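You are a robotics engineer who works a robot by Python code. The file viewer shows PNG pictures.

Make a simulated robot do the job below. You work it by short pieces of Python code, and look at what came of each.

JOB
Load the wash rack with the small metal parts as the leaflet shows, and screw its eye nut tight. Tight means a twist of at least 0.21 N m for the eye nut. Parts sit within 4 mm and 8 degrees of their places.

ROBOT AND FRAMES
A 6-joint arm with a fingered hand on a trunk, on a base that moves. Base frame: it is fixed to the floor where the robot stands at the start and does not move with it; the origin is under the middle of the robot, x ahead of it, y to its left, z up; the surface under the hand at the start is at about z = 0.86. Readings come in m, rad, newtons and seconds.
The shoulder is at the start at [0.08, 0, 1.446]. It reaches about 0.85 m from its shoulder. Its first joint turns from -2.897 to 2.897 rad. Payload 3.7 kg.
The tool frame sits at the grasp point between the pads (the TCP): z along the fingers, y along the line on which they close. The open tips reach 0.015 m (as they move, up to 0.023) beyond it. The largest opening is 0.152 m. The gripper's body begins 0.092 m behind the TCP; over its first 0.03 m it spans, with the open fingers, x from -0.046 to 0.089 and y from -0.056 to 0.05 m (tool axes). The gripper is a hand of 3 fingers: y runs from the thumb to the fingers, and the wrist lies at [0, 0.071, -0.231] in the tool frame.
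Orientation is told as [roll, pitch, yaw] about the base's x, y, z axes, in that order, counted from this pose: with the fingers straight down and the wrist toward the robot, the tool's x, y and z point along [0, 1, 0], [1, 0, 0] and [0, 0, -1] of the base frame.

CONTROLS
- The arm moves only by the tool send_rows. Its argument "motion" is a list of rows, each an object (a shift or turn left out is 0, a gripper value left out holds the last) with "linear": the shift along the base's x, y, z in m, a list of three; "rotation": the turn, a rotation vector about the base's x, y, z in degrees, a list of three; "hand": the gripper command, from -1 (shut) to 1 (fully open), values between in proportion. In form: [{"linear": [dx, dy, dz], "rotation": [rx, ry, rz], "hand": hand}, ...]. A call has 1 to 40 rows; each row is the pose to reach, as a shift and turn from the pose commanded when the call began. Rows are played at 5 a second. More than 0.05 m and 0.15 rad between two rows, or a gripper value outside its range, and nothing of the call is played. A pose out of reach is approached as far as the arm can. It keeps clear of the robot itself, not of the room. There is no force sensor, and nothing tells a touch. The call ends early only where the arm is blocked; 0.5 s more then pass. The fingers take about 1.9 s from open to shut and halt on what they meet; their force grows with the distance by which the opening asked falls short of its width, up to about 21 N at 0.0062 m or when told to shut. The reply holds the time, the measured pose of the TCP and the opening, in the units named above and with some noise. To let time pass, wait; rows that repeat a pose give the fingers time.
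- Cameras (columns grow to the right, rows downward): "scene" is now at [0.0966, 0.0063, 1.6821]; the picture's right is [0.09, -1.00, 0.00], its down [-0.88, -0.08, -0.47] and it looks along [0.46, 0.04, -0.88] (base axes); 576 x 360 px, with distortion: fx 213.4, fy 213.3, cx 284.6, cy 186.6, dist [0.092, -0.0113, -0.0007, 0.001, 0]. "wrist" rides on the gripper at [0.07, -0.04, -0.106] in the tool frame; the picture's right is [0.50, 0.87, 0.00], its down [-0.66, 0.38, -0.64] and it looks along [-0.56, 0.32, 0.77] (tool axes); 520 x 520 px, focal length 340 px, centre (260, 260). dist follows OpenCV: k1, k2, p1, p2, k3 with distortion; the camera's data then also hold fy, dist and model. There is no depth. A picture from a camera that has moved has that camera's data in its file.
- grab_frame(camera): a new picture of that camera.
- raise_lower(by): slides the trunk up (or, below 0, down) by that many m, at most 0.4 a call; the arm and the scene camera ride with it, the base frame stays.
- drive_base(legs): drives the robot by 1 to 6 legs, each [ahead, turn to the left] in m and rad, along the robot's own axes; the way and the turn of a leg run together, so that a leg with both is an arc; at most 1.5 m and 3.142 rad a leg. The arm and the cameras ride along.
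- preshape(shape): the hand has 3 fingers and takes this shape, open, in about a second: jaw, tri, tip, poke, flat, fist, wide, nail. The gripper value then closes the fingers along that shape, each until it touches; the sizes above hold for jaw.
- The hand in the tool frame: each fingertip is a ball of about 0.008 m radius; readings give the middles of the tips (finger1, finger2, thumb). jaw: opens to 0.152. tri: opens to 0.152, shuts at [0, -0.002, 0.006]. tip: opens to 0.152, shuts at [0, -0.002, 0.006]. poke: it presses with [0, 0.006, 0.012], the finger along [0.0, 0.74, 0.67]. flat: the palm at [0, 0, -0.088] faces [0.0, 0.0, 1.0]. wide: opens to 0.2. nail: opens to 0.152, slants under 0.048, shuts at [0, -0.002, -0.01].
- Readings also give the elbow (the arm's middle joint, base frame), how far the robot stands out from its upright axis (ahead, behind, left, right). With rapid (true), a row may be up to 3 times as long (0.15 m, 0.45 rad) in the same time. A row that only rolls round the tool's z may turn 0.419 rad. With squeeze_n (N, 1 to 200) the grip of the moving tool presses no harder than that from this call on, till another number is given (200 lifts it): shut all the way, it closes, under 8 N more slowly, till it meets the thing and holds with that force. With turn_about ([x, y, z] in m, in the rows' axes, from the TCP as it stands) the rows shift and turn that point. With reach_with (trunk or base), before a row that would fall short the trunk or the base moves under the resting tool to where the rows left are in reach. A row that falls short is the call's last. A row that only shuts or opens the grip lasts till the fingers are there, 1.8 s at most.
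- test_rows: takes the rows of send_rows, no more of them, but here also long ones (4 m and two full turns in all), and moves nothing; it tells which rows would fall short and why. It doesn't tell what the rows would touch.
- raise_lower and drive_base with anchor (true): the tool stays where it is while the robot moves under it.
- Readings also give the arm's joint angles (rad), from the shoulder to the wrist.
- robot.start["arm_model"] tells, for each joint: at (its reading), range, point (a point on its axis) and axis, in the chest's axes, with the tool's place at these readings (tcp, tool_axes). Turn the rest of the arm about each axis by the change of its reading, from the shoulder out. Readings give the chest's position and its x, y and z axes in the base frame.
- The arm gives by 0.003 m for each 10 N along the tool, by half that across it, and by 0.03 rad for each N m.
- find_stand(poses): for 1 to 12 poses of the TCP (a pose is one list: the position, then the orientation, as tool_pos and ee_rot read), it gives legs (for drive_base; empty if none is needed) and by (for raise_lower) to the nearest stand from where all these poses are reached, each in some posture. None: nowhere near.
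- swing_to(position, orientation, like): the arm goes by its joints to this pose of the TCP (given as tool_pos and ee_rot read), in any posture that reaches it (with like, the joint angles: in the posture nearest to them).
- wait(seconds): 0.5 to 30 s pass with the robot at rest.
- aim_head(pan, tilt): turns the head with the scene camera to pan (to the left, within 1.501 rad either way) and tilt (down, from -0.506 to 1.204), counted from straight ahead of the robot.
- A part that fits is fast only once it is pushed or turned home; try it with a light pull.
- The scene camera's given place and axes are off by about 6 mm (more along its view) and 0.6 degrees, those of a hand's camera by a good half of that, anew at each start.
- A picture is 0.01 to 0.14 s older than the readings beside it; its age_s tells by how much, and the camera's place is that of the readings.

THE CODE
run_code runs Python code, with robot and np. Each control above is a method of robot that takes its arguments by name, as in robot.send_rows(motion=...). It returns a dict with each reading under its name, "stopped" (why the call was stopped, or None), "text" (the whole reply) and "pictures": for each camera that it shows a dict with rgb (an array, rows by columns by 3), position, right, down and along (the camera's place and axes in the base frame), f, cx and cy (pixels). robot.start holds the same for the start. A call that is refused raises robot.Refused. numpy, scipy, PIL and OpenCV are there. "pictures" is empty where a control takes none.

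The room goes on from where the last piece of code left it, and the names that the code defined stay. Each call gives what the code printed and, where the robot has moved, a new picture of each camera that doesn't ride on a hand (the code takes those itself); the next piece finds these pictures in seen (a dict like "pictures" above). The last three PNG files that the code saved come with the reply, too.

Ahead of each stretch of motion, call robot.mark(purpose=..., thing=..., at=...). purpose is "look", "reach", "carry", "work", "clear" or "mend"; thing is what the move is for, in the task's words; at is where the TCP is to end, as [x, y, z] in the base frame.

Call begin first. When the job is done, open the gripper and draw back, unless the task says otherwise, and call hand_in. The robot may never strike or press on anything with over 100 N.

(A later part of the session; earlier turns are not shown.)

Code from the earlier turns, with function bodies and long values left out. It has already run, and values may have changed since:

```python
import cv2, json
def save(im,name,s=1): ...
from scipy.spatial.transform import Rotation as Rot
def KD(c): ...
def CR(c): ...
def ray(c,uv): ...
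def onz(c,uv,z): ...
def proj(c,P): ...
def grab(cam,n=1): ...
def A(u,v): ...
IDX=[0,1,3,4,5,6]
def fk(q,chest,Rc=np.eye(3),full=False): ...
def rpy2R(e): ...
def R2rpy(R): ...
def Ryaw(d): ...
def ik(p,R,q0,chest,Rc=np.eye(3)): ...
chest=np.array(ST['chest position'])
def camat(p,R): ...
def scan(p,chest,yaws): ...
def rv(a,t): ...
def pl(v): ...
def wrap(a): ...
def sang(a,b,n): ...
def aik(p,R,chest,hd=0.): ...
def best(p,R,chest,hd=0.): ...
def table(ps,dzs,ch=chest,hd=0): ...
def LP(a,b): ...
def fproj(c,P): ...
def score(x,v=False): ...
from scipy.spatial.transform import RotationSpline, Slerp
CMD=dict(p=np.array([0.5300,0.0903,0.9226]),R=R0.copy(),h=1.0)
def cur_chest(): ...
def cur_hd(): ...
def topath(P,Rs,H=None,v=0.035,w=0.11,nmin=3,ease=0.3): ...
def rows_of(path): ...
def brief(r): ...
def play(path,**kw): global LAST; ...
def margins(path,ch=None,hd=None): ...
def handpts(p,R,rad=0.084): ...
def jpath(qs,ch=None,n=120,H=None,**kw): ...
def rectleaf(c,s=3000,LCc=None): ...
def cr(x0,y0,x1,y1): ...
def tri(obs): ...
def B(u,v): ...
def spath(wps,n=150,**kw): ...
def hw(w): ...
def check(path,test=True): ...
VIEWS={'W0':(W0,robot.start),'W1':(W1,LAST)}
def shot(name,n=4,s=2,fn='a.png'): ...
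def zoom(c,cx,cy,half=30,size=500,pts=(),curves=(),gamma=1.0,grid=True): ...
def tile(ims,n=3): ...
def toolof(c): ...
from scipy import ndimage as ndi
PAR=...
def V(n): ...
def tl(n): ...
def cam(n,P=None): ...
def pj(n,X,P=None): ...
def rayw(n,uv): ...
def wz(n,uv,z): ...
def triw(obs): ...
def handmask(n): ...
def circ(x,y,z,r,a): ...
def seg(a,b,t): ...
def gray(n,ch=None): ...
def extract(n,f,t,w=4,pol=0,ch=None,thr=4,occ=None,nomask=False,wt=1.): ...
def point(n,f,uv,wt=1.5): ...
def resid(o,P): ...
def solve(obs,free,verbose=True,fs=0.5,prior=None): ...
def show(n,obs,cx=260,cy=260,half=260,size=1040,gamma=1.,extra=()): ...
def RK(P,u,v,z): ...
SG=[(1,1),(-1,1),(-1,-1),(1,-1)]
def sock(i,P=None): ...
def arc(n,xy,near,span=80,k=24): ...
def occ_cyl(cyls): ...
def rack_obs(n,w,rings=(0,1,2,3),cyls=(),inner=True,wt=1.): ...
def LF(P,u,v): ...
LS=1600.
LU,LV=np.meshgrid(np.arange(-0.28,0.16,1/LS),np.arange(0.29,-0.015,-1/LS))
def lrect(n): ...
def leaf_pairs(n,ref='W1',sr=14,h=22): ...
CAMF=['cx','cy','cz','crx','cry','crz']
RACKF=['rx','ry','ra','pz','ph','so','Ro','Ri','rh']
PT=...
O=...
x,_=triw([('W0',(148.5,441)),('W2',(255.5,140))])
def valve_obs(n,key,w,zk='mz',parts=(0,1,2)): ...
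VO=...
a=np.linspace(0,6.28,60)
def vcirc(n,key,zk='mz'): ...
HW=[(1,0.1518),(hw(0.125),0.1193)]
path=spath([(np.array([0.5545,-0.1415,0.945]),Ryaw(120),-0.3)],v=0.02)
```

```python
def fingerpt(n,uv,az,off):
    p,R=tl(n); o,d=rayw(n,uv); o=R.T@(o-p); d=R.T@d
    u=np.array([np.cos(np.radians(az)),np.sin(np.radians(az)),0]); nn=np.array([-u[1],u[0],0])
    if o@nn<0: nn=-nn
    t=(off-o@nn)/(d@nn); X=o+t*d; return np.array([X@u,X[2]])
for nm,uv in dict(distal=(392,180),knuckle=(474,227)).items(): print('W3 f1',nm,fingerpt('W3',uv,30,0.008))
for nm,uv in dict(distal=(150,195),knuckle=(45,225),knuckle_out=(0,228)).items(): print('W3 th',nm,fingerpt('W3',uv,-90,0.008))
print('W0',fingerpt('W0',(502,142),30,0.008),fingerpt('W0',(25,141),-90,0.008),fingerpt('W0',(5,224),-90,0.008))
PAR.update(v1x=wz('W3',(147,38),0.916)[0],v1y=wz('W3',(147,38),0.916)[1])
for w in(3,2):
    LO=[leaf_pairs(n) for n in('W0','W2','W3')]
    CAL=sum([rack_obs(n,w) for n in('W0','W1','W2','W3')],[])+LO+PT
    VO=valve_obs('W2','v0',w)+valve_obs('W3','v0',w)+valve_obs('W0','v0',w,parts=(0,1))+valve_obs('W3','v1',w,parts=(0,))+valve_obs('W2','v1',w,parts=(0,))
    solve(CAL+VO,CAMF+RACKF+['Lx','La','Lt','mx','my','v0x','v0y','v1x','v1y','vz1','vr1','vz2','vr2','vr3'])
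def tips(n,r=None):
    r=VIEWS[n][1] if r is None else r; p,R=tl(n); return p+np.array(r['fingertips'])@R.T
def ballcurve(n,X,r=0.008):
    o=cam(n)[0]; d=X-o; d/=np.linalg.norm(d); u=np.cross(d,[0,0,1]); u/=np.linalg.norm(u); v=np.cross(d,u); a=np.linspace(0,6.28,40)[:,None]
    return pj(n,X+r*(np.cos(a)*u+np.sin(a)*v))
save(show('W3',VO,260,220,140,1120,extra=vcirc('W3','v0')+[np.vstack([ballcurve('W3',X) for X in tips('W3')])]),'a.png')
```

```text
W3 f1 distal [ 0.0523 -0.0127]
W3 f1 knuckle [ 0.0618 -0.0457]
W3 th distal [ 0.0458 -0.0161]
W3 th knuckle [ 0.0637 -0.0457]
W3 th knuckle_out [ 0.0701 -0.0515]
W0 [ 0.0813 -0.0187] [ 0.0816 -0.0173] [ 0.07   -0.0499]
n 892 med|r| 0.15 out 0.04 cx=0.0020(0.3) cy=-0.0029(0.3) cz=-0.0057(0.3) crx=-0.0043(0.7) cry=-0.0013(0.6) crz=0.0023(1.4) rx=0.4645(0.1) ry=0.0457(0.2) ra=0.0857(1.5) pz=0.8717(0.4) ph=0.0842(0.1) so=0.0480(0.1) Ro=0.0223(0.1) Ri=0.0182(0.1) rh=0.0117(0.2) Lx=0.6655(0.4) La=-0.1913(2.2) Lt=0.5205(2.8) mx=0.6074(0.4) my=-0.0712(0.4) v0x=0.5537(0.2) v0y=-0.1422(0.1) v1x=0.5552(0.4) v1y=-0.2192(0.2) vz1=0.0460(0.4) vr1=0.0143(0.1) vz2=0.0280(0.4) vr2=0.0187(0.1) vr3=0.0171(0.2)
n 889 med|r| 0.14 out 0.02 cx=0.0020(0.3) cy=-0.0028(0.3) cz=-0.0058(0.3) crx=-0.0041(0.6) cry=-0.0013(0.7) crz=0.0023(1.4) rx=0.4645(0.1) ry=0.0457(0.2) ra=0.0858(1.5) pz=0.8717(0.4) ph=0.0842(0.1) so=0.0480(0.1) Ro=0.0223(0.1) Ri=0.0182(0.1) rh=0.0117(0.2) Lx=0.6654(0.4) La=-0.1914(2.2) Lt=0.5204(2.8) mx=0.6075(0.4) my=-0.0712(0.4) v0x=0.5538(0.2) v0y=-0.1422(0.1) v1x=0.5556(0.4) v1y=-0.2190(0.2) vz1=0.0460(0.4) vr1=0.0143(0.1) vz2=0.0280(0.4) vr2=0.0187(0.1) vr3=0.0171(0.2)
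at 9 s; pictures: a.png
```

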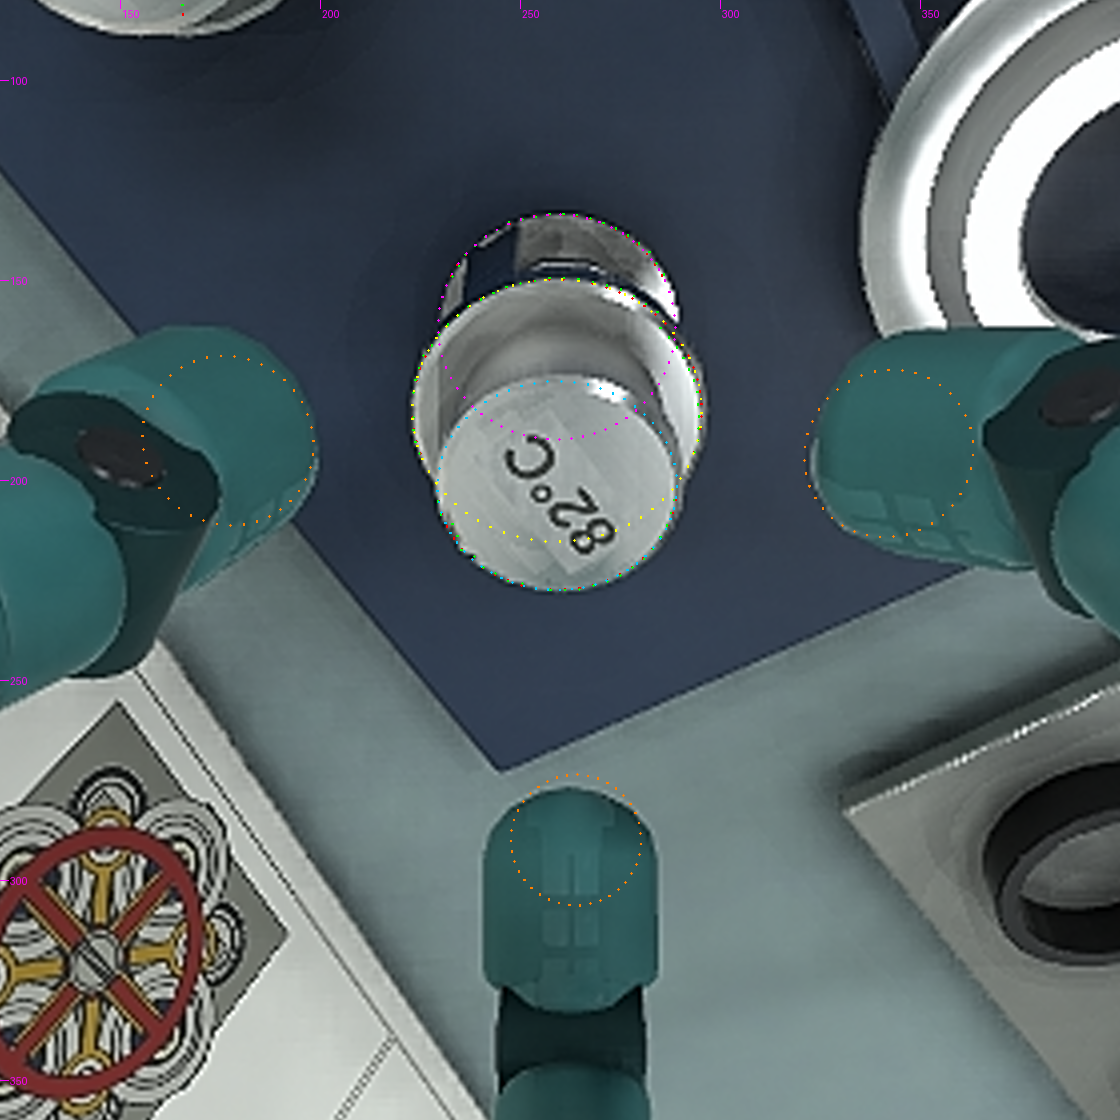

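```python
CMD['p']=CMD['p']+[-0.0009,-0.0007,-0.0005]; CMD['R']=rv([0,0,1],np.radians(-0.12))@rv([1,0,0],np.radians(-0.08))@CMD['R']
def actual():
    c=robot.grab_frame(camera='wrist')['pictures']['wrist']; return toolof(c)
def report():
    p,R=actual(); e=p-CMD['p']; print('actual',p,'err mm',(e*1e3).round(1),'rot err',np.degrees(Rot.from_matrix(R@CMD['R'].T).as_rotvec()).round(2)); return p,R
p,R=report()
Rg=Ryaw(120); g=np.array([PAR['v0x'],PAR['v0y'],0.914])+Rg@[0,0.001,0]
path=spath([(g+[0.0008,0,-0.001],Rg,-0.45)],v=0.012)
r=play(path); p,R=report(); print(g,r['fingertips']); HW.append((-0.45,r['gripper_width']))
if np.linalg.norm(p-g)<0.002:
    r=play([(CMD['p'],CMD['R'],-1)],squeeze_n=10); report(); print(r['fingertips'])
W4=shot('W4')
```

```text
actual [ 0.5526 -0.1422  0.946 ] err mm [-1.  -0.   1.5] rot err [ 0.11 -0.07 -0.07]
t=10.8 stop=None pos=[0.5535, -0.1399, 0.9129] rot=[0.0, 0.1, 120.3] w=0.0413 q=[0.18, 0.454, 0.0, 1.21, -0.546, -1.218, -2.204] chest=[0.0008, -0.0007, 1.4454] err_mm [-0.6  1.5 -0.1]
actual [ 0.5544 -0.1409  0.913 ] err mm [ 0.3  0.5 -0. ] rot err [ 0.11 -0.06  0.23]
[ 0.5533 -0.1414  0.914 ] [[0.0246, 0.014, 0.0057], [-0.0253, 0.0142, 0.006], [-0.0006, -0.029, 0.0059]]
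t=12.3 stop=None pos=[0.5538, -0.1399, 0.9126] rot=[0.0, 0.1, 120.3] w=0.0251 q=[0.18, 0.454, 0.0, 1.208, -0.548, -1.216, -2.203] chest=[0.0009, -0.0007, 1.4454] err_mm [-0.3  1.5 -0.4]
actual [ 0.5546 -0.1409  0.9127] err mm [ 0.6  0.4 -0.3] rot err [ 0.1  -0.05  0.22]
[[0.0184, 0.0113, 0.006], [-0.0165, 0.0106, 0.0061], [0.0003, -0.0201, 0.0063]]
at 12 s; pictures: scene, a.png
```

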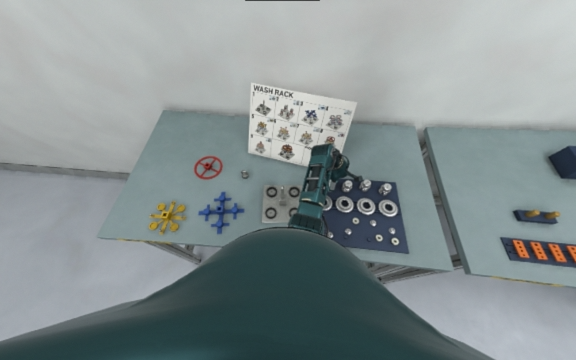

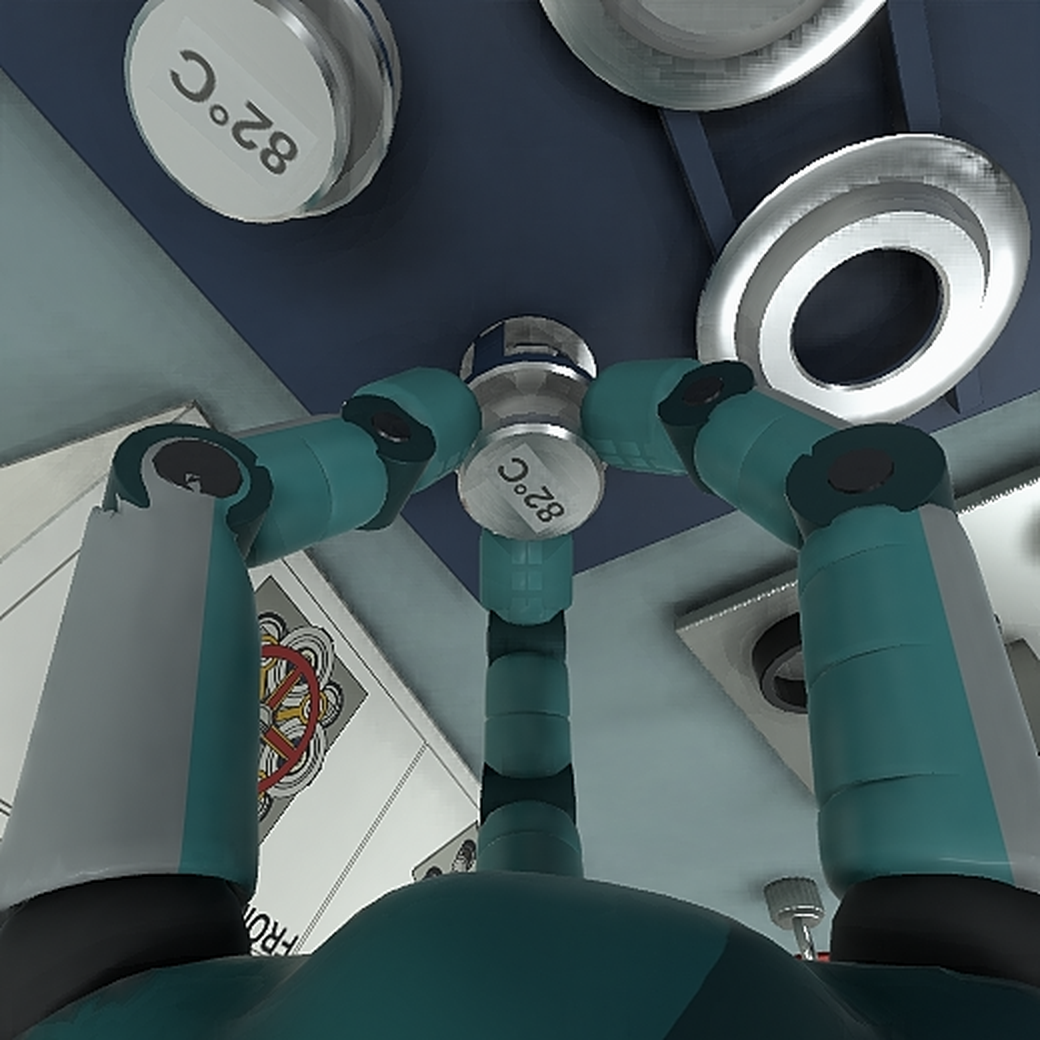

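```python
for nm,uv in dict(distal=(352,195),knuckle=(430,235)).items(): print('W4 f1',nm,fingerpt('W4',uv,30,0.009))
for nm,uv in dict(distal=(195,213),knuckle=(98,233)).items(): print('W4 th',nm,fingerpt('W4',uv,-90,0.009))
def rho(h): return float(np.interp(h,[-1,-0.45,-0.3,0.645,1],[0.008,0.0287,0.036,0.068,0.084]))
def handsph(rh):
    S=[]; rk=np.interp(rh,[0.008,0.02,0.036,0.084],[0.043,0.051,0.0625,0.072]); rd=rh+np.interp(rh,[0.02,0.036,0.084],[0.012,0.013,-0.002])
    ch=np.array([[rh,0.005,0.0095],[rd,-0.015,0.0115],[rk,-0.046,0.0125],[0.04,-0.092,0.014]])
    for a in(-90,30,150):
        u=np.array([np.cos(np.radians(a)),np.sin(np.radians(a))])
        for i in range(3):
            for t in np.linspace(0,1,5)[:-1]:
                q=ch[i]*(1-t)+ch[i+1]*t; S.append([*(u*q[0]),q[1],q[2]])
    for z in(-0.103,-0.125):
        S.append([0,0,z,0.015])
        for rr in (0.018,0.036):
            for a in np.arange(0,360,20): S.append([rr*np.cos(np.radians(a)),rr*np.sin(np.radians(a)),z,0.015])
    S+=[[0.072,-0.041,-0.112,0.021],[0.06,-0.034,-0.13,0.015],[0.045,-0.026,-0.145,0.015]]
    return np.array(S)
OBST={'post':[(PAR['rx'],PAR['ry'],0.019,0.86,0.922),(PAR['rx'],PAR['ry'],0.0095,0.92,1.005),(PAR['rx'],PAR['ry'],0.005,1.0,1.024)]}
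for i,xy in enumerate([(0.5538,-0.1422),(0.5556,-0.219),(0.567,-0.293),(0.556,-0.372)]): OBST[f'v{i}']=[(*xy,0.0187,0.87,0.898),(*xy,0.0143,0.89,0.916)]
def clear(p,R,rh,skip=(),held=None):
    S=handsph(rh)
    if held is not None: S=np.vstack([S,held])
    X=p+S[:,:3]@R.T; out={}
    for k,L in OBST.items():
        if k in skip: continue
        d=9
        for (x,y,r,za,zb) in L:
            a=np.hypot(X[:,0]-x,X[:,1]-y)-r; b=np.maximum(X[:,2]-zb,za-X[:,2])
            d=min(d,(np.hypot(np.maximum(a,0),np.maximum(b,0))+np.minimum(np.maximum(a,b),0)-S[:,3]).min())
        out[k]=d
    p0=LF(PAR,0.,0.); nn=np.cross(LF(PAR,1.,0.)-p0,LF(PAR,0.,1.)-p0); u=(X-p0)@(LF(PAR,1.,0.)-p0)
    out['leaf']=(np.hypot(np.maximum((X-p0)@nn,0),np.maximum(0,np.maximum(u-0.165,-0.275-u)))-S[:,3]).min()
    return out
def pclear(path,rh=None,skip=(),held=None):
    res={}; prev=(CMD['p'],CMD['R'],CMD['h'])
    for j,(p,R,h) in enumerate(path):
        for pp,RR,hh in(((p+prev[0])/2,Slerp([0,1],Rot.from_matrix([prev[1],R]))(0.5).as_matrix(),(h+prev[2])/2),(p,R,h)):
            for k,d in clear(pp,RR,rho(hh) if rh is None else max(rh,rho(hh)),skip,held).items():
                if k not in res or d<res[k][0]: res[k]=(d,j)
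        prev=(p,R,h)
    print('clear mm',{k:(round(d*1e3),j) for k,(d,j) in res.items() if d<0.03}); return min(d for d,j in res.values())
for i in range(4):
    s=sock(i); print(i,s,[(y,round(clear(np.r_[s[:2],0.915],Ryaw(y),0.029)['post']*1e3),round(float(best(np.r_[s[:2],0.94],Ryaw(y),chest)[1]),2)) for y in range(80,180,10)])
HELDV=np.array([[0,0,z,0.019] for z in(0.015,0.026)])
s=sock(0); g=CMD['p']
path=spath([(g+[0,0,0.03],Ryaw(120),-1),(np.array([0.565,-0.03,0.965]),Ryaw(128),-1),(np.array([0.56,0.09,0.955]),Ryaw(138),-1),(np.r_[s[:2],0.936],Ryaw(140),-1)],v=0.03)
check(path,False); pclear(path,0.021,skip=('v0',),held=HELDV)
```

```text
W4 f1 distal [ 0.0393 -0.0123]
W4 f1 knuckle [ 0.0526 -0.0439]
W4 th distal [ 0.0308 -0.0163]
W4 th knuckle [ 0.0528 -0.0427]
0 [0.5081 0.0976 0.8717] [(80, 9, -0.0), (90, 5, 0.07), (100, -6, 0.16), (110, -11, 0.25), (120, -6, 0.34), (130, 4, 0.43), (140, 9, 0.52), (150, 2, 0.61), (160, -7, 0.52), (170, -12, 0.33)]
1 [0.4126 0.0894 0.8717] [(80, 12, -0.19), (90, 11, -0.1), (100, 12, -0.0), (110, 9, 0.09), (120, 2, 0.19), (130, -7, 0.3), (140, -12, 0.4), (150, -7, 0.49), (160, 2, 0.56), (170, 9, 0.38)]
2 [ 0.4208 -0.0062  0.8717] [(80, 9, -0.05), (90, 2, 0.05), (100, -7, 0.15), (110, -12, 0.25), (120, -7, 0.35), (130, 2, 0.45), (140, 9, 0.55), (150, 12, 0.45), (160, 11, 0.26), (170, 12, 0.05)]
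3 [0.5164 0.002  0.8717] [(80, -12, 0.09), (90, -7, 0.17), (100, 2, 0.27), (110, 9, 0.36), (120, 12, 0.45), (130, 11, 0.54), (140, 12, 0.62), (150, 11, 0.47), (160, 12, 0.28), (170, 9, 0.08)]
rows 14 min margin 0.53 max dq 0.09
clear mm {'post': (12, 12), 'v1': (28, 0)}
at 12 s; pictures: none, as the robot has not moved
```

```python
robot.mark(purpose='carry',thing='first valve (small metal part)',at=[float(s[0]),float(s[1]),0.915])
r=play(path); report(); print(r['fingertips'])
W5=shot('W5')
```

```text
t=15.6 stop=None pos=[0.5094, 0.0973, 0.9349] rot=[-0.1, -0.1, 140.1] w=0.0247 q=[-0.361, 0.312, 0.0, 1.522, -0.597, -1.464, -2.129] chest=[0.0013, -0.0003, 1.4454] err_mm [ 1.3 -0.3 -1.1]
actual [0.5091 0.0969 0.9367] err mm [ 0.9 -0.7  0.7] rot err [ 0.38 -0.18  0.16]
[[0.018, 0.0109, 0.0063], [-0.0165, 0.0106, 0.0061], [0.0003, -0.0201, 0.0063]]
at 16 s; pictures: scene, a.png
```

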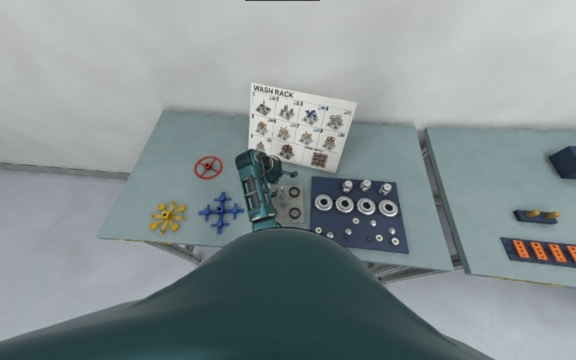

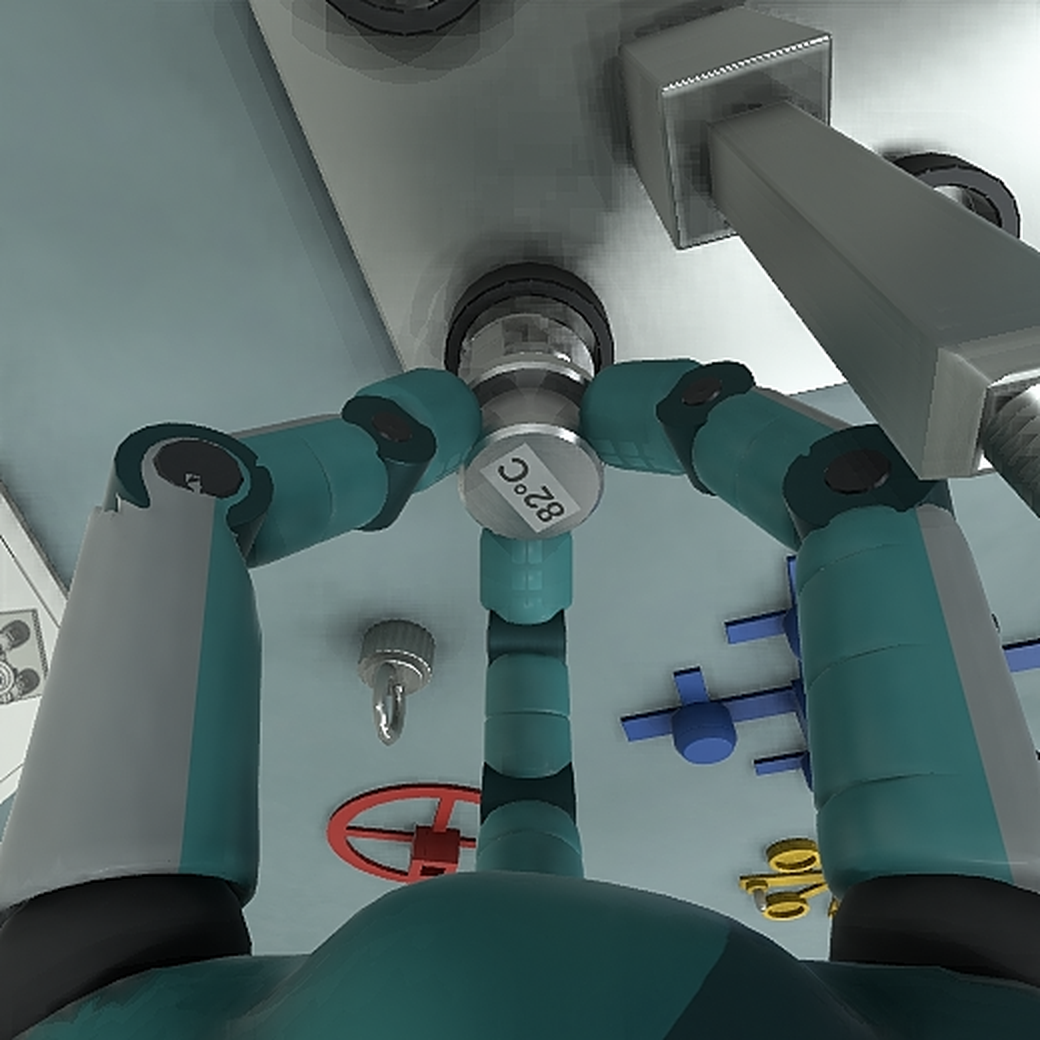

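```python
def frame(ax):
    ax=ax/np.linalg.norm(ax); u=np.cross([0,1,0],ax); u/=np.linalg.norm(u); return u,np.cross(ax,u),ax
def HC(P,h,r,t,key='h'):
    "circle of a tilted round part: base centre (hx,hy,hz), lean (ha,hb)"
    u,v,ax=frame(np.array([P[key+'a'],P[key+'b'],1.])); t=np.asarray(t)[:,None]
    return np.array([P[key+'x'],P[key+'y'],P[key+'z']])+h*ax+r*(np.cos(t)*u+np.sin(t)*v)
def held_valve(n,zbase,plot=True):
    p,R=tl(n); PAR.update(hx=p[0],hy=p[1],hz=zbase,ha=0.,hb=0.)
    for w in(4,2,2):
        xy=(PAR['hx'],PAR['hy'])
        O=[extract(n,lambda P,t:HC(P,P['vz1'],P['vr1'],t),arc(n,xy,0,100,40),w,-1,nomask=True),
           extract(n,lambda P,t:HC(P,0.002,P['vr3'],t),arc(n,xy,1,55,30),w,0,nomask=True),
           extract(n,lambda P,t:HC(P,P['vz2'],P['vr2'],t),arc(n,xy,1,40,16),min(w,2),-1,nomask=True,wt=.5)]
        solve(O,['hx','hy','ha','hb'],verbose=False,prior=dict(ha=(0,.05),hb=(0,.05)))
    b=np.array([PAR['hx'],PAR['hy'],PAR['hz']]); print(n,'base',b,'lean deg',np.degrees([PAR['ha'],PAR['hb']]).round(1),'in tool',R.T@(b-p))
    a=np.linspace(0,6.28,70)
    return b,show(n,O,264,205,80,780,extra=[pj(n,HC(PAR,h,PAR[r],a)) for h,r in((PAR['vz1'],'vr1'),(0.002,'vr3'))])
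print(wz('W5',(332,44),0.92),wz('W5',(415,18),0.92),wz('W5',(340,124),0.92))
print(triw([('W0',(108.5,244.5)),('W5',(339,124))]))
PAR.update(z1=0.9197,b1=0.013,b2=0.007,z2=0.995)
def post_obs(n,w,upper=True,lower=True):
    O=[]; o=cam(n)[0]
    for bk,za,zb in([('b1','pz','z1')] if lower else [])+([('b2','z1','z2')] if upper else []):
        C_=[RK(PAR,a*PAR[bk],b*PAR[bk],0) for a,b in SG]; c0=RK(PAR,0,0,0)
        an=[sang(c0-o,c-o,np.array([0,0,1.])) for c in C_]
        for i in(np.argmin(an),np.argmax(an)):
            f=lambda P,t,i=i,bk=bk,za=za,zb=zb:seg(RK(P,SG[i][0]*P[bk],SG[i][1]*P[bk],P[za]),RK(P,SG[i][0]*P[bk],SG[i][1]*P[bk],P[zb]),t)
            O.append(extract(n,f,np.linspace(.1,.9,20),w,0,thr=3))
    if lower:
      for i in range(4):
        a,b=SG[i],SG[(i+1)%4]
        f=lambda P,t,a=a,b=b:seg(RK(P,a[0]*P['b1'],a[1]*P['b1'],P['z1']),RK(P,b[0]*P['b1'],b[1]*P['b1'],P['z1']),t)
        O.append(extract(n,f,np.linspace(.1,.9,10),w,0,thr=4,occ=occ_cyl([(PAR['rx'],PAR['ry'],0.011,PAR['z1'],1.0)]),wt=.5))
    return O
p5=tl('W5')[0]; hv=[(p5[0],p5[1],0.02,0.893,0.94)]
for w in(8,4,2):
    PO=post_obs('W5',w)+post_obs('W0',min(w,3),upper=False)+post_obs('W2',min(w,3),upper=False)
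    R5=rack_obs('W5',min(w,3),cyls=hv)
    solve(CAL+VO+PO+R5,CAMF+RACKF+['Lx','La','Lt','mx','my','v0x','v0y','v1x','v1y','vz1','vz2','b1','b2','z1'],fs=max(.5,w/4))
CAL=CAL+VO+PO+R5
b4,i4=held_valve('W4',0.87); b5,i5=held_valve('W5',0.87+tl('W5')[0][2]-tl('W4')[0][2]); print(sock(0))
for uv in [(470,174),(456,238)]:
    o,d=rayw('W5',uv)
    print([(i,(o+d*(((RK(PAR,SG[i][0]*PAR['b2'],SG[i][1]*PAR['b2'],0)-o)[:2]@d[:2])/(d[:2]@d[:2]))).round(4).tolist()) for i in (0,3)])
save(tile([i4,i5],2),'a.png'); save(show('W5',PO+R5),'b.png')
```

```text
[0.4757 0.0357 0.92  ] [0.4503 0.0333 0.92  ] [0.4737 0.0617 0.92  ]
(array([0.4753, 0.0594, 0.9258]), [0.3, 0.3])
n 1116 med|r| 0.19 out 0.04 cx=0.0019(0.1) cy=-0.0037(0.1) cz=-0.0055(0.1) crx=-0.0060(0.4) cry=-0.0008(0.4) crz=0.0006(0.3) rx=0.4641(0.1) ry=0.0456(0.0) ra=0.0875(0.5) pz=0.8714(0.2) ph=0.0843(0.1) so=0.0481(0.0) Ro=0.0223(0.0) Ri=0.0181(0.1) rh=0.0116(0.2) Lx=0.6657(0.2) La=-0.1895(1.8) Lt=0.5210(2.7) mx=0.6072(0.3) my=-0.0715(0.3) v0x=0.5539(0.1) v0y=-0.1426(0.1) v1x=0.5558(0.1) v1y=-0.2196(0.1) vz1=0.0455(0.2) vz2=0.0275(0.2) b1=0.0128(0.0) b2=0.0062(0.0) z1=0.9245(0.6)
n 1136 med|r| 0.18 out 0.04 cx=0.0017(0.1) cy=-0.0036(0.1) cz=-0.0054(0.1) crx=-0.0059(0.4) cry=-0.0003(0.4) crz=0.0006(0.3) rx=0.4641(0.1) ry=0.0456(0.0) ra=0.0873(0.6) pz=0.8714(0.2) ph=0.0843(0.1) so=0.0480(0.0) Ro=0.0223(0.1) Ri=0.0181(0.1) rh=0.0116(0.2) Lx=0.6656(0.3) La=-0.1901(1.9) Lt=0.5213(2.7) mx=0.6072(0.3) my=-0.0715(0.4) v0x=0.5539(0.1) v0y=-0.1425(0.1) v1x=0.5559(0.1) v1y=-0.2195(0.1) vz1=0.0455(0.2) vz2=0.0274(0.2) b1=0.0128(0.0) b2=0.0060(0.0) z1=0.9250(0.3)
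n 1133 med|r| 0.17 out 0.04 cx=0.0017(0.1) cy=-0.0035(0.1) cz=-0.0055(0.1) crx=-0.0057(0.5) cry=-0.0003(0.4) crz=0.0007(0.4) rx=0.4642(0.1) ry=0.0456(0.0) ra=0.0872(0.6) pz=0.8714(0.2) ph=0.0843(0.1) so=0.0480(0.0) Ro=0.0223(0.1) Ri=0.0182(0.1) rh=0.0117(0.2) Lx=0.6655(0.3) La=-0.1902(2.0) Lt=0.5216(2.8) mx=0.6073(0.3) my=-0.0714(0.4) v0x=0.5539(0.1) v0y=-0.1424(0.1) v1x=0.5559(0.1) v1y=-0.2194(0.2) vz1=0.0455(0.2) vz2=0.0275(0.2) b1=0.0127(0.0) b2=0.0060(0.0) z1=0.9252(0.4)
W4 base [ 0.5537 -0.1407  0.87  ] lean deg [ 0.2 -0.6] in tool [0.0008 0.0006 0.0427]
W5 base [0.5092 0.096  0.894 ] lean deg [-0.8  0.3] in tool [ 0.0009 -0.0007  0.0426]
[0.5078 0.0976 0.8714]
[(0, [0.4642, 0.0469, 0.9922]), (3, [0.4707, 0.04, 1.0034])]
[(0, [0.4699, 0.0522, 1.0026]), (3, [0.4758, 0.0435, 1.0127])]
at 16 s; pictures: a.png, b.png
```

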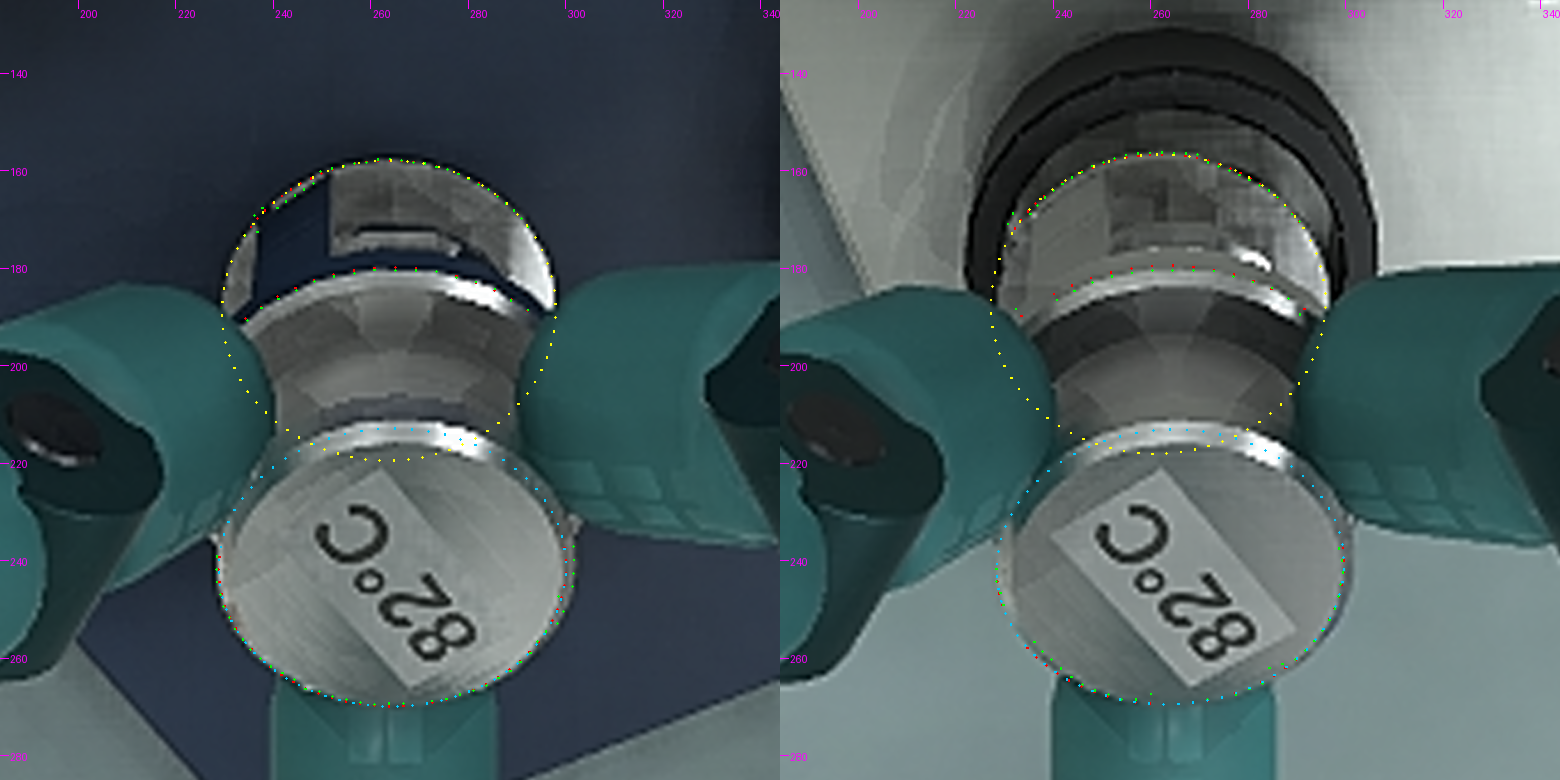

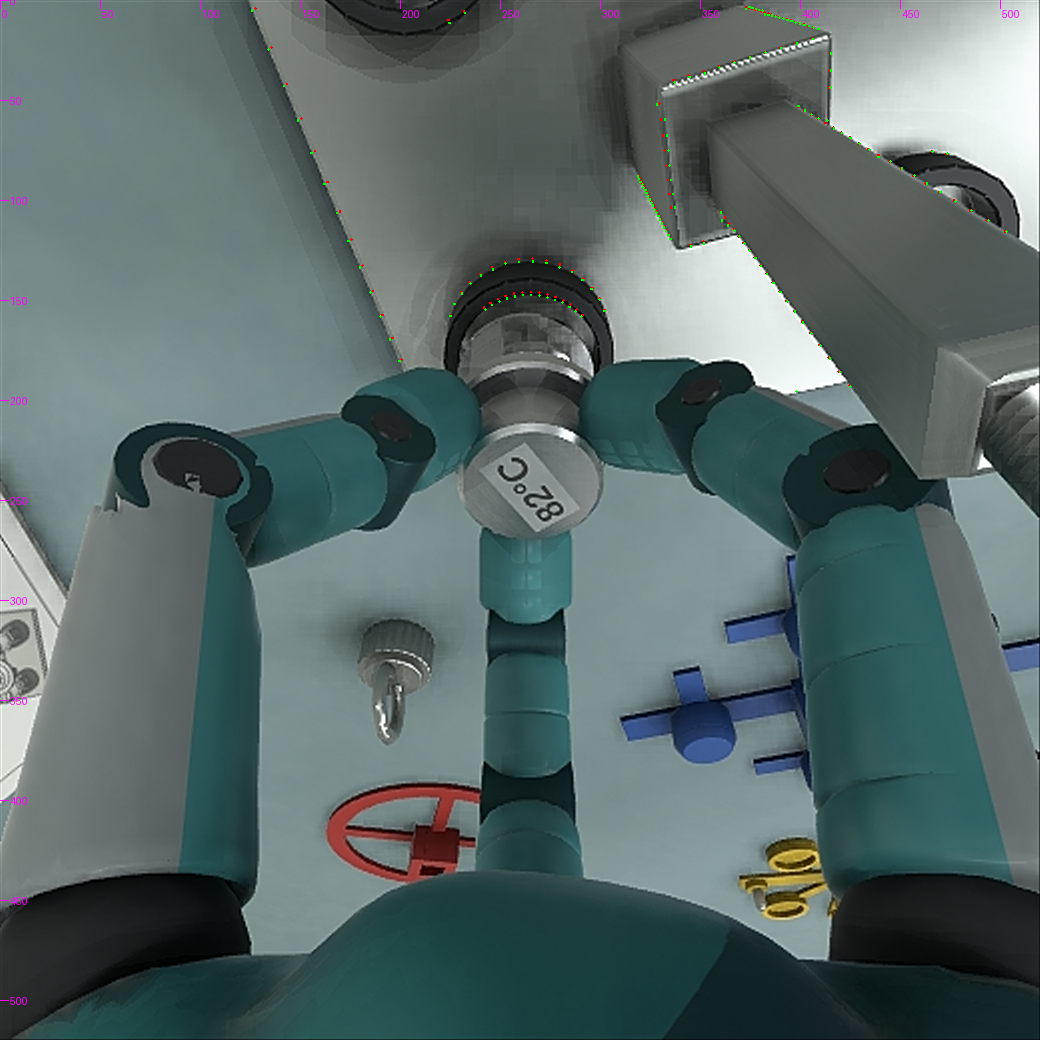

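```python
OBST['post']=[(PAR['rx'],PAR['ry'],0.018,0.86,0.926),(PAR['rx'],PAR['ry'],0.0087,0.92,1.004),(PAR['rx'],PAR['ry'],0.0045,1.0,1.026)]; PAR['z2']=1.003
LOG=[]
_play=play
def play(path,**kw):
    pre=(CMD['p'].copy(),CMD['R'].copy()); r=_play(path,**kw); p,R=actual()
    prev=path[-2] if len(path)>1 else pre
    ch,hd=cur_chest(),cur_hd()
    try:
        qc=best(CMD['p'],CMD['R'],ch,hd)[0]; qa_=best(p,R,ch,hd)[0]; qp=best(prev[0],prev[1],ch,hd)[0]; qs=best(*pre,ch,hd)[0]
        LOG.append(dict(qc=qc,qa=qa_,qp=qp,qs=qs,p=p,R=R,pc=CMD['p'].copy(),Rc=CMD['R'].copy()))
        ex=f" qerr {((qa_-qc)[IDX]*1e3).round(1)} dq {((qc-qp)[IDX]*1e3).round(0)}"
    except Exception as e: ex=''
    print('   actual',p,'err',((p-CMD['p'])*1e3).round(1),'rot',np.degrees(Rot.from_matrix(R@CMD['R'].T).as_rotvec()).round(2),ex)
    ACT.update(p=p,R=R); return r
ACT=dict(zip(('p','R'),actual()))
def intool(X,n): p,R=tl(n); return R.T@(np.asarray(X)-p)
def at(off): return ACT['p']+ACT['R']@off
def shift(d,h=None,v=0.01,**kw):
    return play(spath([(CMD['p']+d,CMD['R'],CMD['h'] if h is None else h)],v=v),**kw)
off=intool(b5,'W5'); s=sock(0)
shift(np.r_[s[:2],0.8855]-at(off)); print('foot-socket',(at(off)-s)*1e3)
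```

```text
t=16.7 stop=None pos=[0.5063, 0.0993, 0.9292] rot=[-0.1, -0.1, 140.1] w=0.0246 q=[-0.367, 0.307, 0.0, 1.503, -0.599, -1.449, -2.114] chest=[0.001, -0.0005, 1.4454] err_mm [-0.5  0.2  1.7]
   actual [0.5069 0.0986 0.9276] err [ 0.1 -0.6  0.1] rot [ 0.29 -0.03  0.02]  qerr [ 4.  -2.   4.2  5.7  1.8 -2.6] dq [-1. -1. -6. -1.  5.  5.]
foot-socket [-0.9694  0.0861 13.5464]
at 17 s; pictures: scene
```

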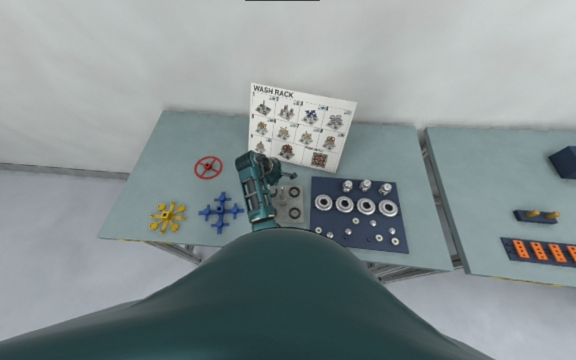

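```python
def lower(d,dz_first=-0.0015,v=0.006,**kw):
    d=np.array(d,float); p1=CMD['p']+[d[0],d[1],max(dz_first,d[2])]; p2=CMD['p']+d
    n=max(1,int(np.ceil((p1[2]-p2[2])/v)))
    return play([(p1,CMD['R'],CMD['h'])]+[(p1+(p2-p1)*(i+1)/n,CMD['R'],CMD['h']) for i in range(n)],**kw)
lower(s-at(off)); print('foot-socket',(at(off)-s)*1e3)
W6=shot('W6',fn=None); b,i6=held_valve('W6',at(off)[2])
save(tile([i6,zoom(W6,264,205,80,780)],2),'a.png')
```

```text
t=18.0 stop=None pos=[0.5077, 0.0983, 0.9146] rot=[-0.1, -0.1, 140.1] w=0.0246 q=[-0.367, 0.307, 0.0, 1.452, -0.602, -1.405, -2.084] chest=[0.001, -0.0005, 1.4454] err_mm [-0.1 -0.8  0.7]
   actual [0.5075 0.0992 0.9159] err [-0.3  0.1  2. ] rot [ 0.23 -0.03  0.07]  qerr [ 1.6 -1.9 11.   4.9 -4.7 -5.8] dq [  0.  -1. -14.  -1.  12.   9.]
foot-socket [-0.3242  0.6498  1.8686]
W6 base [0.5078 0.1016 0.8733] lean deg [-1.2 -4.7] in tool [-0.0018  0.0012  0.0427]
at 18 s; pictures: scene, a.png
```

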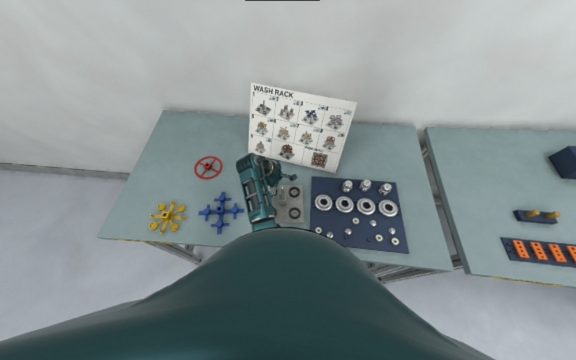

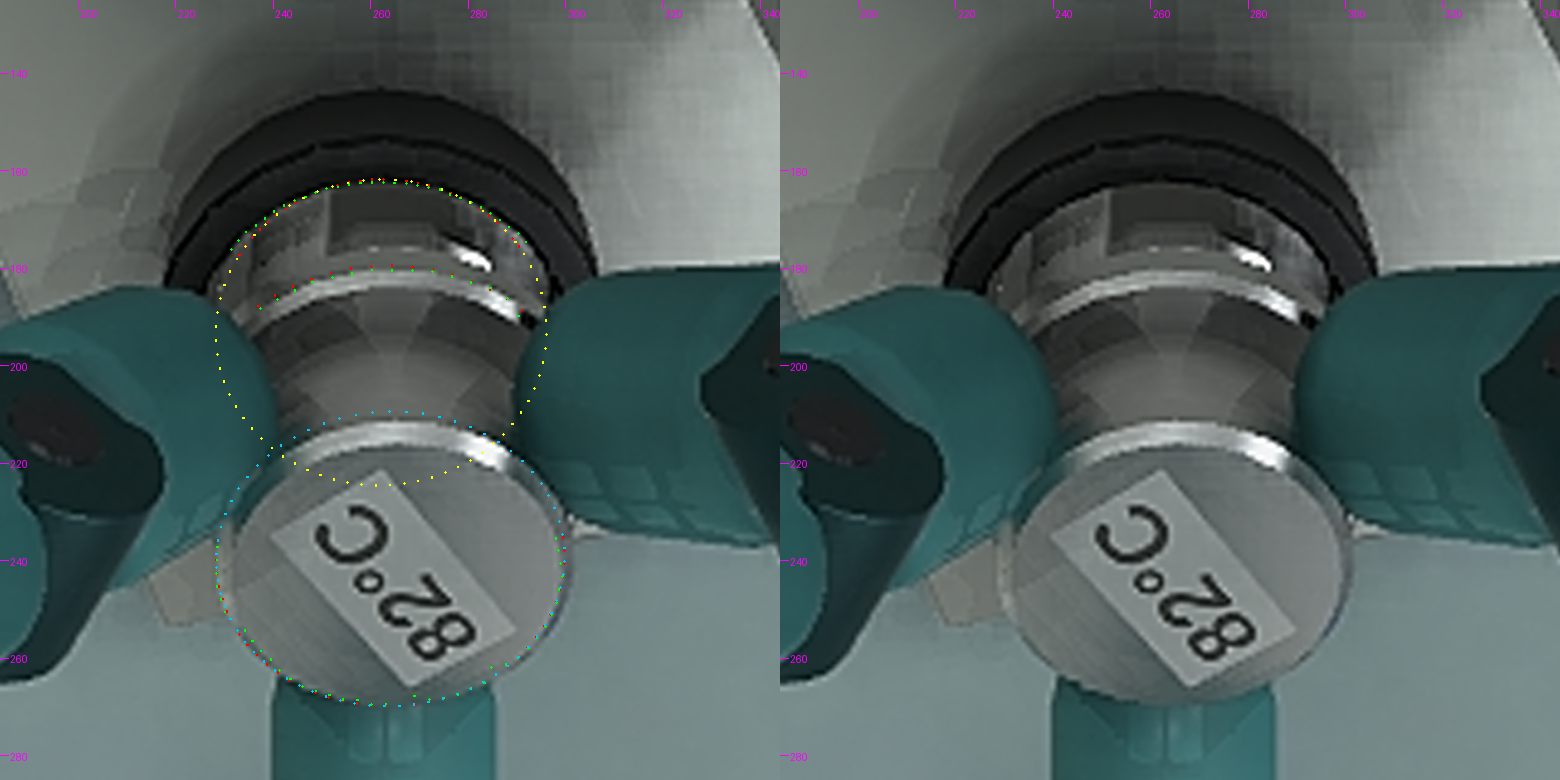

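```python
def setvalve(k,xy,z): OBST[k]=[(xy[0],xy[1],0.0187,z,z+0.028),(xy[0],xy[1],0.0143,z+0.02,z+0.046)]
setvalve('v0',sock(0),PAR['pz'])
g=CMD['p'].copy(); Rn=CMD['R'].copy()
v1=np.array([PAR['v1x'],PAR['v1y']])
rel=[(g,Rn,-0.45),(g,Rn,-0.45)]
h0=CMD['h']; CMD['h']=-0.45
path=spath([(g+[0.002,0.002,0.025],Ryaw(140),-0.45),(np.array([0.545,0.09,0.975]),Ryaw(139),-0.45),(np.array([0.562,-0.04,0.985]),Ryaw(131),-0.4),(np.r_[v1+[0,0.01],0.965],Ryaw(121),-0.38),(np.r_[v1,0.94],Ryaw(120),-0.38)],v=0.035)
check(path,False); d=pclear(path,skip=('v0',)); CMD['h']=h0
for p,R,h in path[:4]: print(p,round(clear(p,R,0.029)['v0']*1e3,1))
if d>0.006:
    robot.mark(purpose='clear',thing='first valve (small metal part)',at=(g+[0,0,0.03]).tolist())
    r=play(rel[:1]); print(r['fingertips'])
    robot.mark(purpose='reach',thing='second valve (small metal part)',at=[*map(float,v1),0.913])
    r=play(path); W7=shot('W7')
    S=grab('scene',8); save(S['rgb'][165:240,240:340],'b.png',8)
```

```text
rows 15 min margin 0.49 max dq 0.08
clear mm {'post': (12, 0), 'v1': (16, 14), 'v2': (28, 14)}
[0.5079 0.1001 0.9209] 3.7
[0.5102 0.101  0.9406] 12.0
[0.5298 0.0968 0.9638] 31.8
[0.5498 0.0791 0.978 ] 48.6
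t=19.2 stop=None pos=[0.5075, 0.0983, 0.9145] rot=[-0.1, -0.1, 140.1] w=0.0415 q=[-0.367, 0.307, 0.0, 1.452, -0.602, -1.405, -2.084] chest=[0.0008, -0.0005, 1.4454] err_mm [-0.3 -0.8  0.6]
   actual [0.5074 0.0992 0.9158] err [-0.4  0.1  1.9] rot [ 0.24 -0.04  0.05]  qerr [ 1.5 -2.4 11.5  4.8 -4.7 -5.3] dq [0. 0. 0. 0. 0. 0.]
[[0.0249, 0.0145, 0.0058], [-0.0244, 0.0139, 0.0059], [0.0007, -0.0284, 0.0058]]
t=22.6 stop=None pos=[0.5579, -0.2198, 0.9406] rot=[0.0, -0.3, 120.2] w=0.0462 q=[0.346, 0.543, 0.0, 1.157, -0.459, -1.175, -2.381] chest=[0.0009, -0.0005, 1.4454] err_mm [ 2.  -0.4  0.6]
   actual [ 0.557  -0.22    0.9405] err [ 1.1 -0.6  0.5] rot [0.35 0.26 0.37]  qerr [  3.2   8.5 -11.    9.4   0.7 -10.5] dq [  3.   2. -29.  -5.  24.  14.]
at 23 s; pictures: scene, a.png, b.png
```

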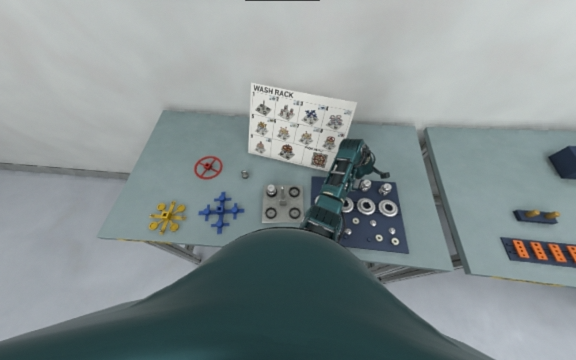

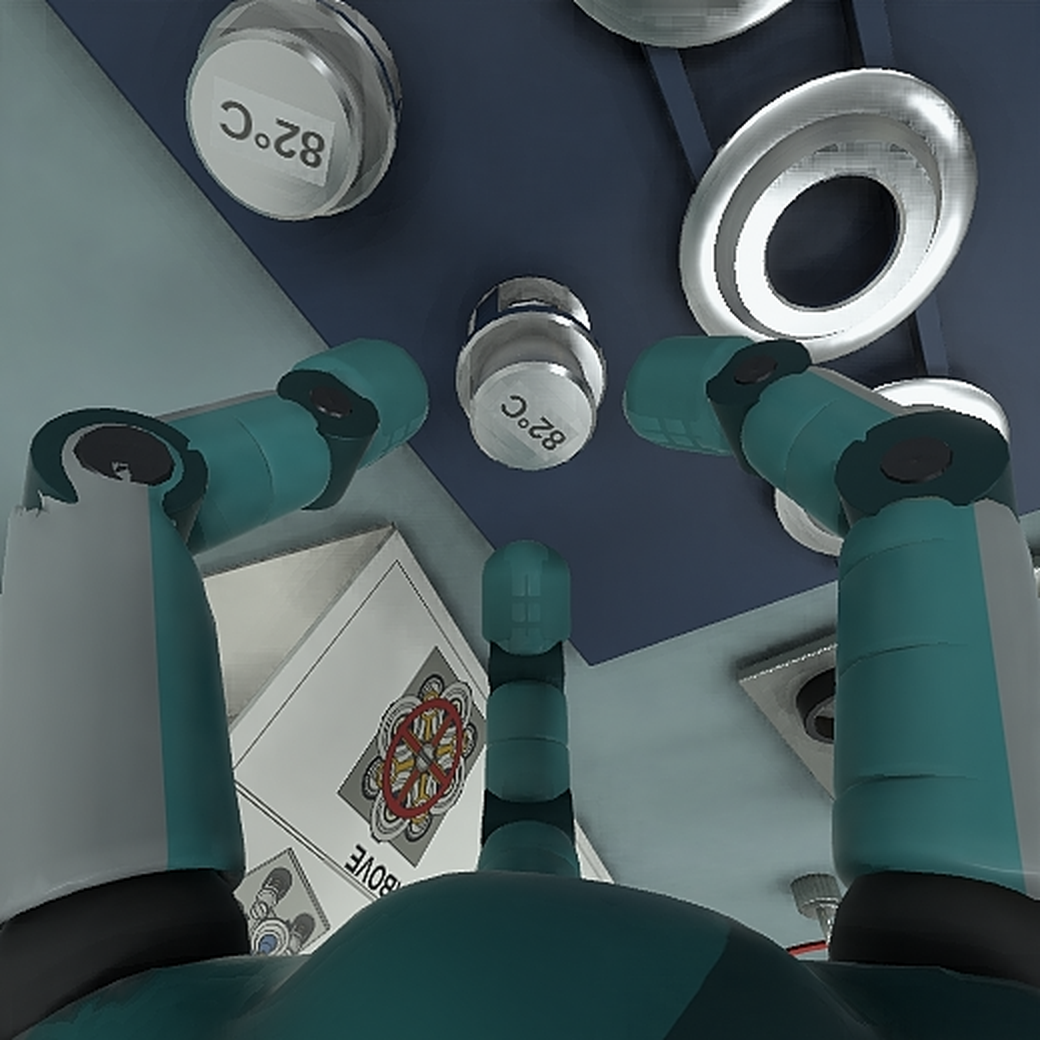

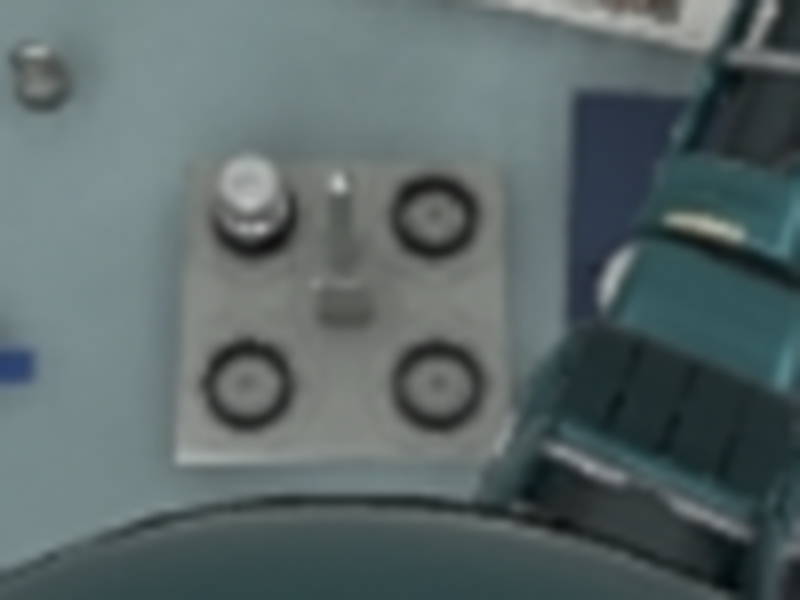

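```python
def fit_valve(key,views,guess=None):
    if guess is not None: x=wz(views[0][0],guess,0.9155); PAR[key+'x'],PAR[key+'y']=x[:2]
    for w in(5,3,2):
        O=sum([valve_obs(n,key,w,parts=pp) for n,pp in views],[]); solve(O,[key+'x',key+'y'],verbose=(w==2),fs=1 if w>3 else .5)
    setvalve(key,(PAR[key+'x'],PAR[key+'y']),0.87); return O
fit_valve('v1',[('W7',(0,1,2))]); fit_valve('v2',[('W7',(0,))],(138,62))
def grip_valve(key,name):
    g=np.array([PAR[key+'x'],PAR[key+'y'],0.913])+CMD['R']@[-0.0007,0,0]
    e=ACT['p']-CMD['p']
    pth=spath([(g-e*[.7,.7,0]+[0,0,-0.0005],CMD['R'],-0.45)],v=0.012); r=play(pth); print('off mm',(ACT['p']-g)*1e3)
    if np.linalg.norm((ACT['p']-g)[:2])<0.003 and abs(ACT['p'][2]-g[2])<0.0025:
        r=play([(CMD['p'],CMD['R'],-1)],squeeze_n=10); print(r['fingertips'])
        shot(name,fn=None); b,im=held_valve(name,0.87); return intool(b,name),im
off,im=grip_valve('v1','W8'); save(im,'a.png')
s=sock(1); g=CMD['p']
path=spath([(g+[0,0,0.03],Ryaw(120),-1),(np.array([0.45,-0.10,0.985]),Ryaw(137),-1),(np.array([0.39,0.02,1.0]),Ryaw(160),-1),(np.r_[s[:2]+[-0.008,0.004],0.99],Ryaw(170),-1),(np.r_[s[:2]+[-0.003,0.002],0.96],Ryaw(171),-1),(np.r_[s[:2],0.932],Ryaw(171),-1)],v=0.035)
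check(path,False); pclear(path,0.021,skip=('v1',),held=HELDV)
```

```text
n 84 med|r| 0.25 out 0.02 v1x=0.5561(0.1) v1y=-0.2183(0.1)
n 22 med|r| 0.41 out 0.14 v2x=0.5673(0.1) v2y=-0.2929(0.1)
t=23.7 stop=None pos=[0.5571, -0.218, 0.9139] rot=[0.2, -0.3, 120.2] w=0.0418 q=[0.342, 0.545, 0.0, 1.051, -0.483, -1.084, -2.327] chest=[0.0009, -0.0007, 1.4454] err_mm [ 1.1 -0.5  1.4]
   actual [ 0.5574 -0.2186  0.9135] err [ 1.4 -1.1  1. ] rot [0.33 0.26 0.31]  qerr [  3.8  10.7 -13.2   9.2   1.  -11. ] dq [ -1.   1. -16.  -4.  13.   8.]
off mm [ 0.6366 -0.7175  0.5172]
t=25.1 stop=None pos=[0.5571, -0.2179, 0.9139] rot=[0.2, -0.3, 120.2] w=0.0252 q=[0.342, 0.545, 0.0, 1.052, -0.485, -1.084, -2.327] chest=[0.0009, -0.0007, 1.4454] err_mm [ 1.1 -0.4  1.4]
   actual [ 0.5572 -0.2185  0.9135] err [ 1.3 -1.   1. ] rot [0.32 0.26 0.32]  qerr [  3.6  10.  -12.1   9.2   0.7 -11.3] dq [0. 0. 0. 0. 0. 0.]
[[0.0169, 0.0106, 0.005], [-0.0196, 0.0118, 0.0052], [-0.0008, -0.0194, 0.0058]]
W8 base [ 0.558  -0.2181  0.87  ] lean deg [1.2 0.6] in tool [-0.0009 -0.0003  0.0435]
rows 16 min margin 0.28 max dq 0.2
clear mm {'post': (10, 11), 'v2': (25, 0)}
at 25 s; pictures: scene, a.png
```

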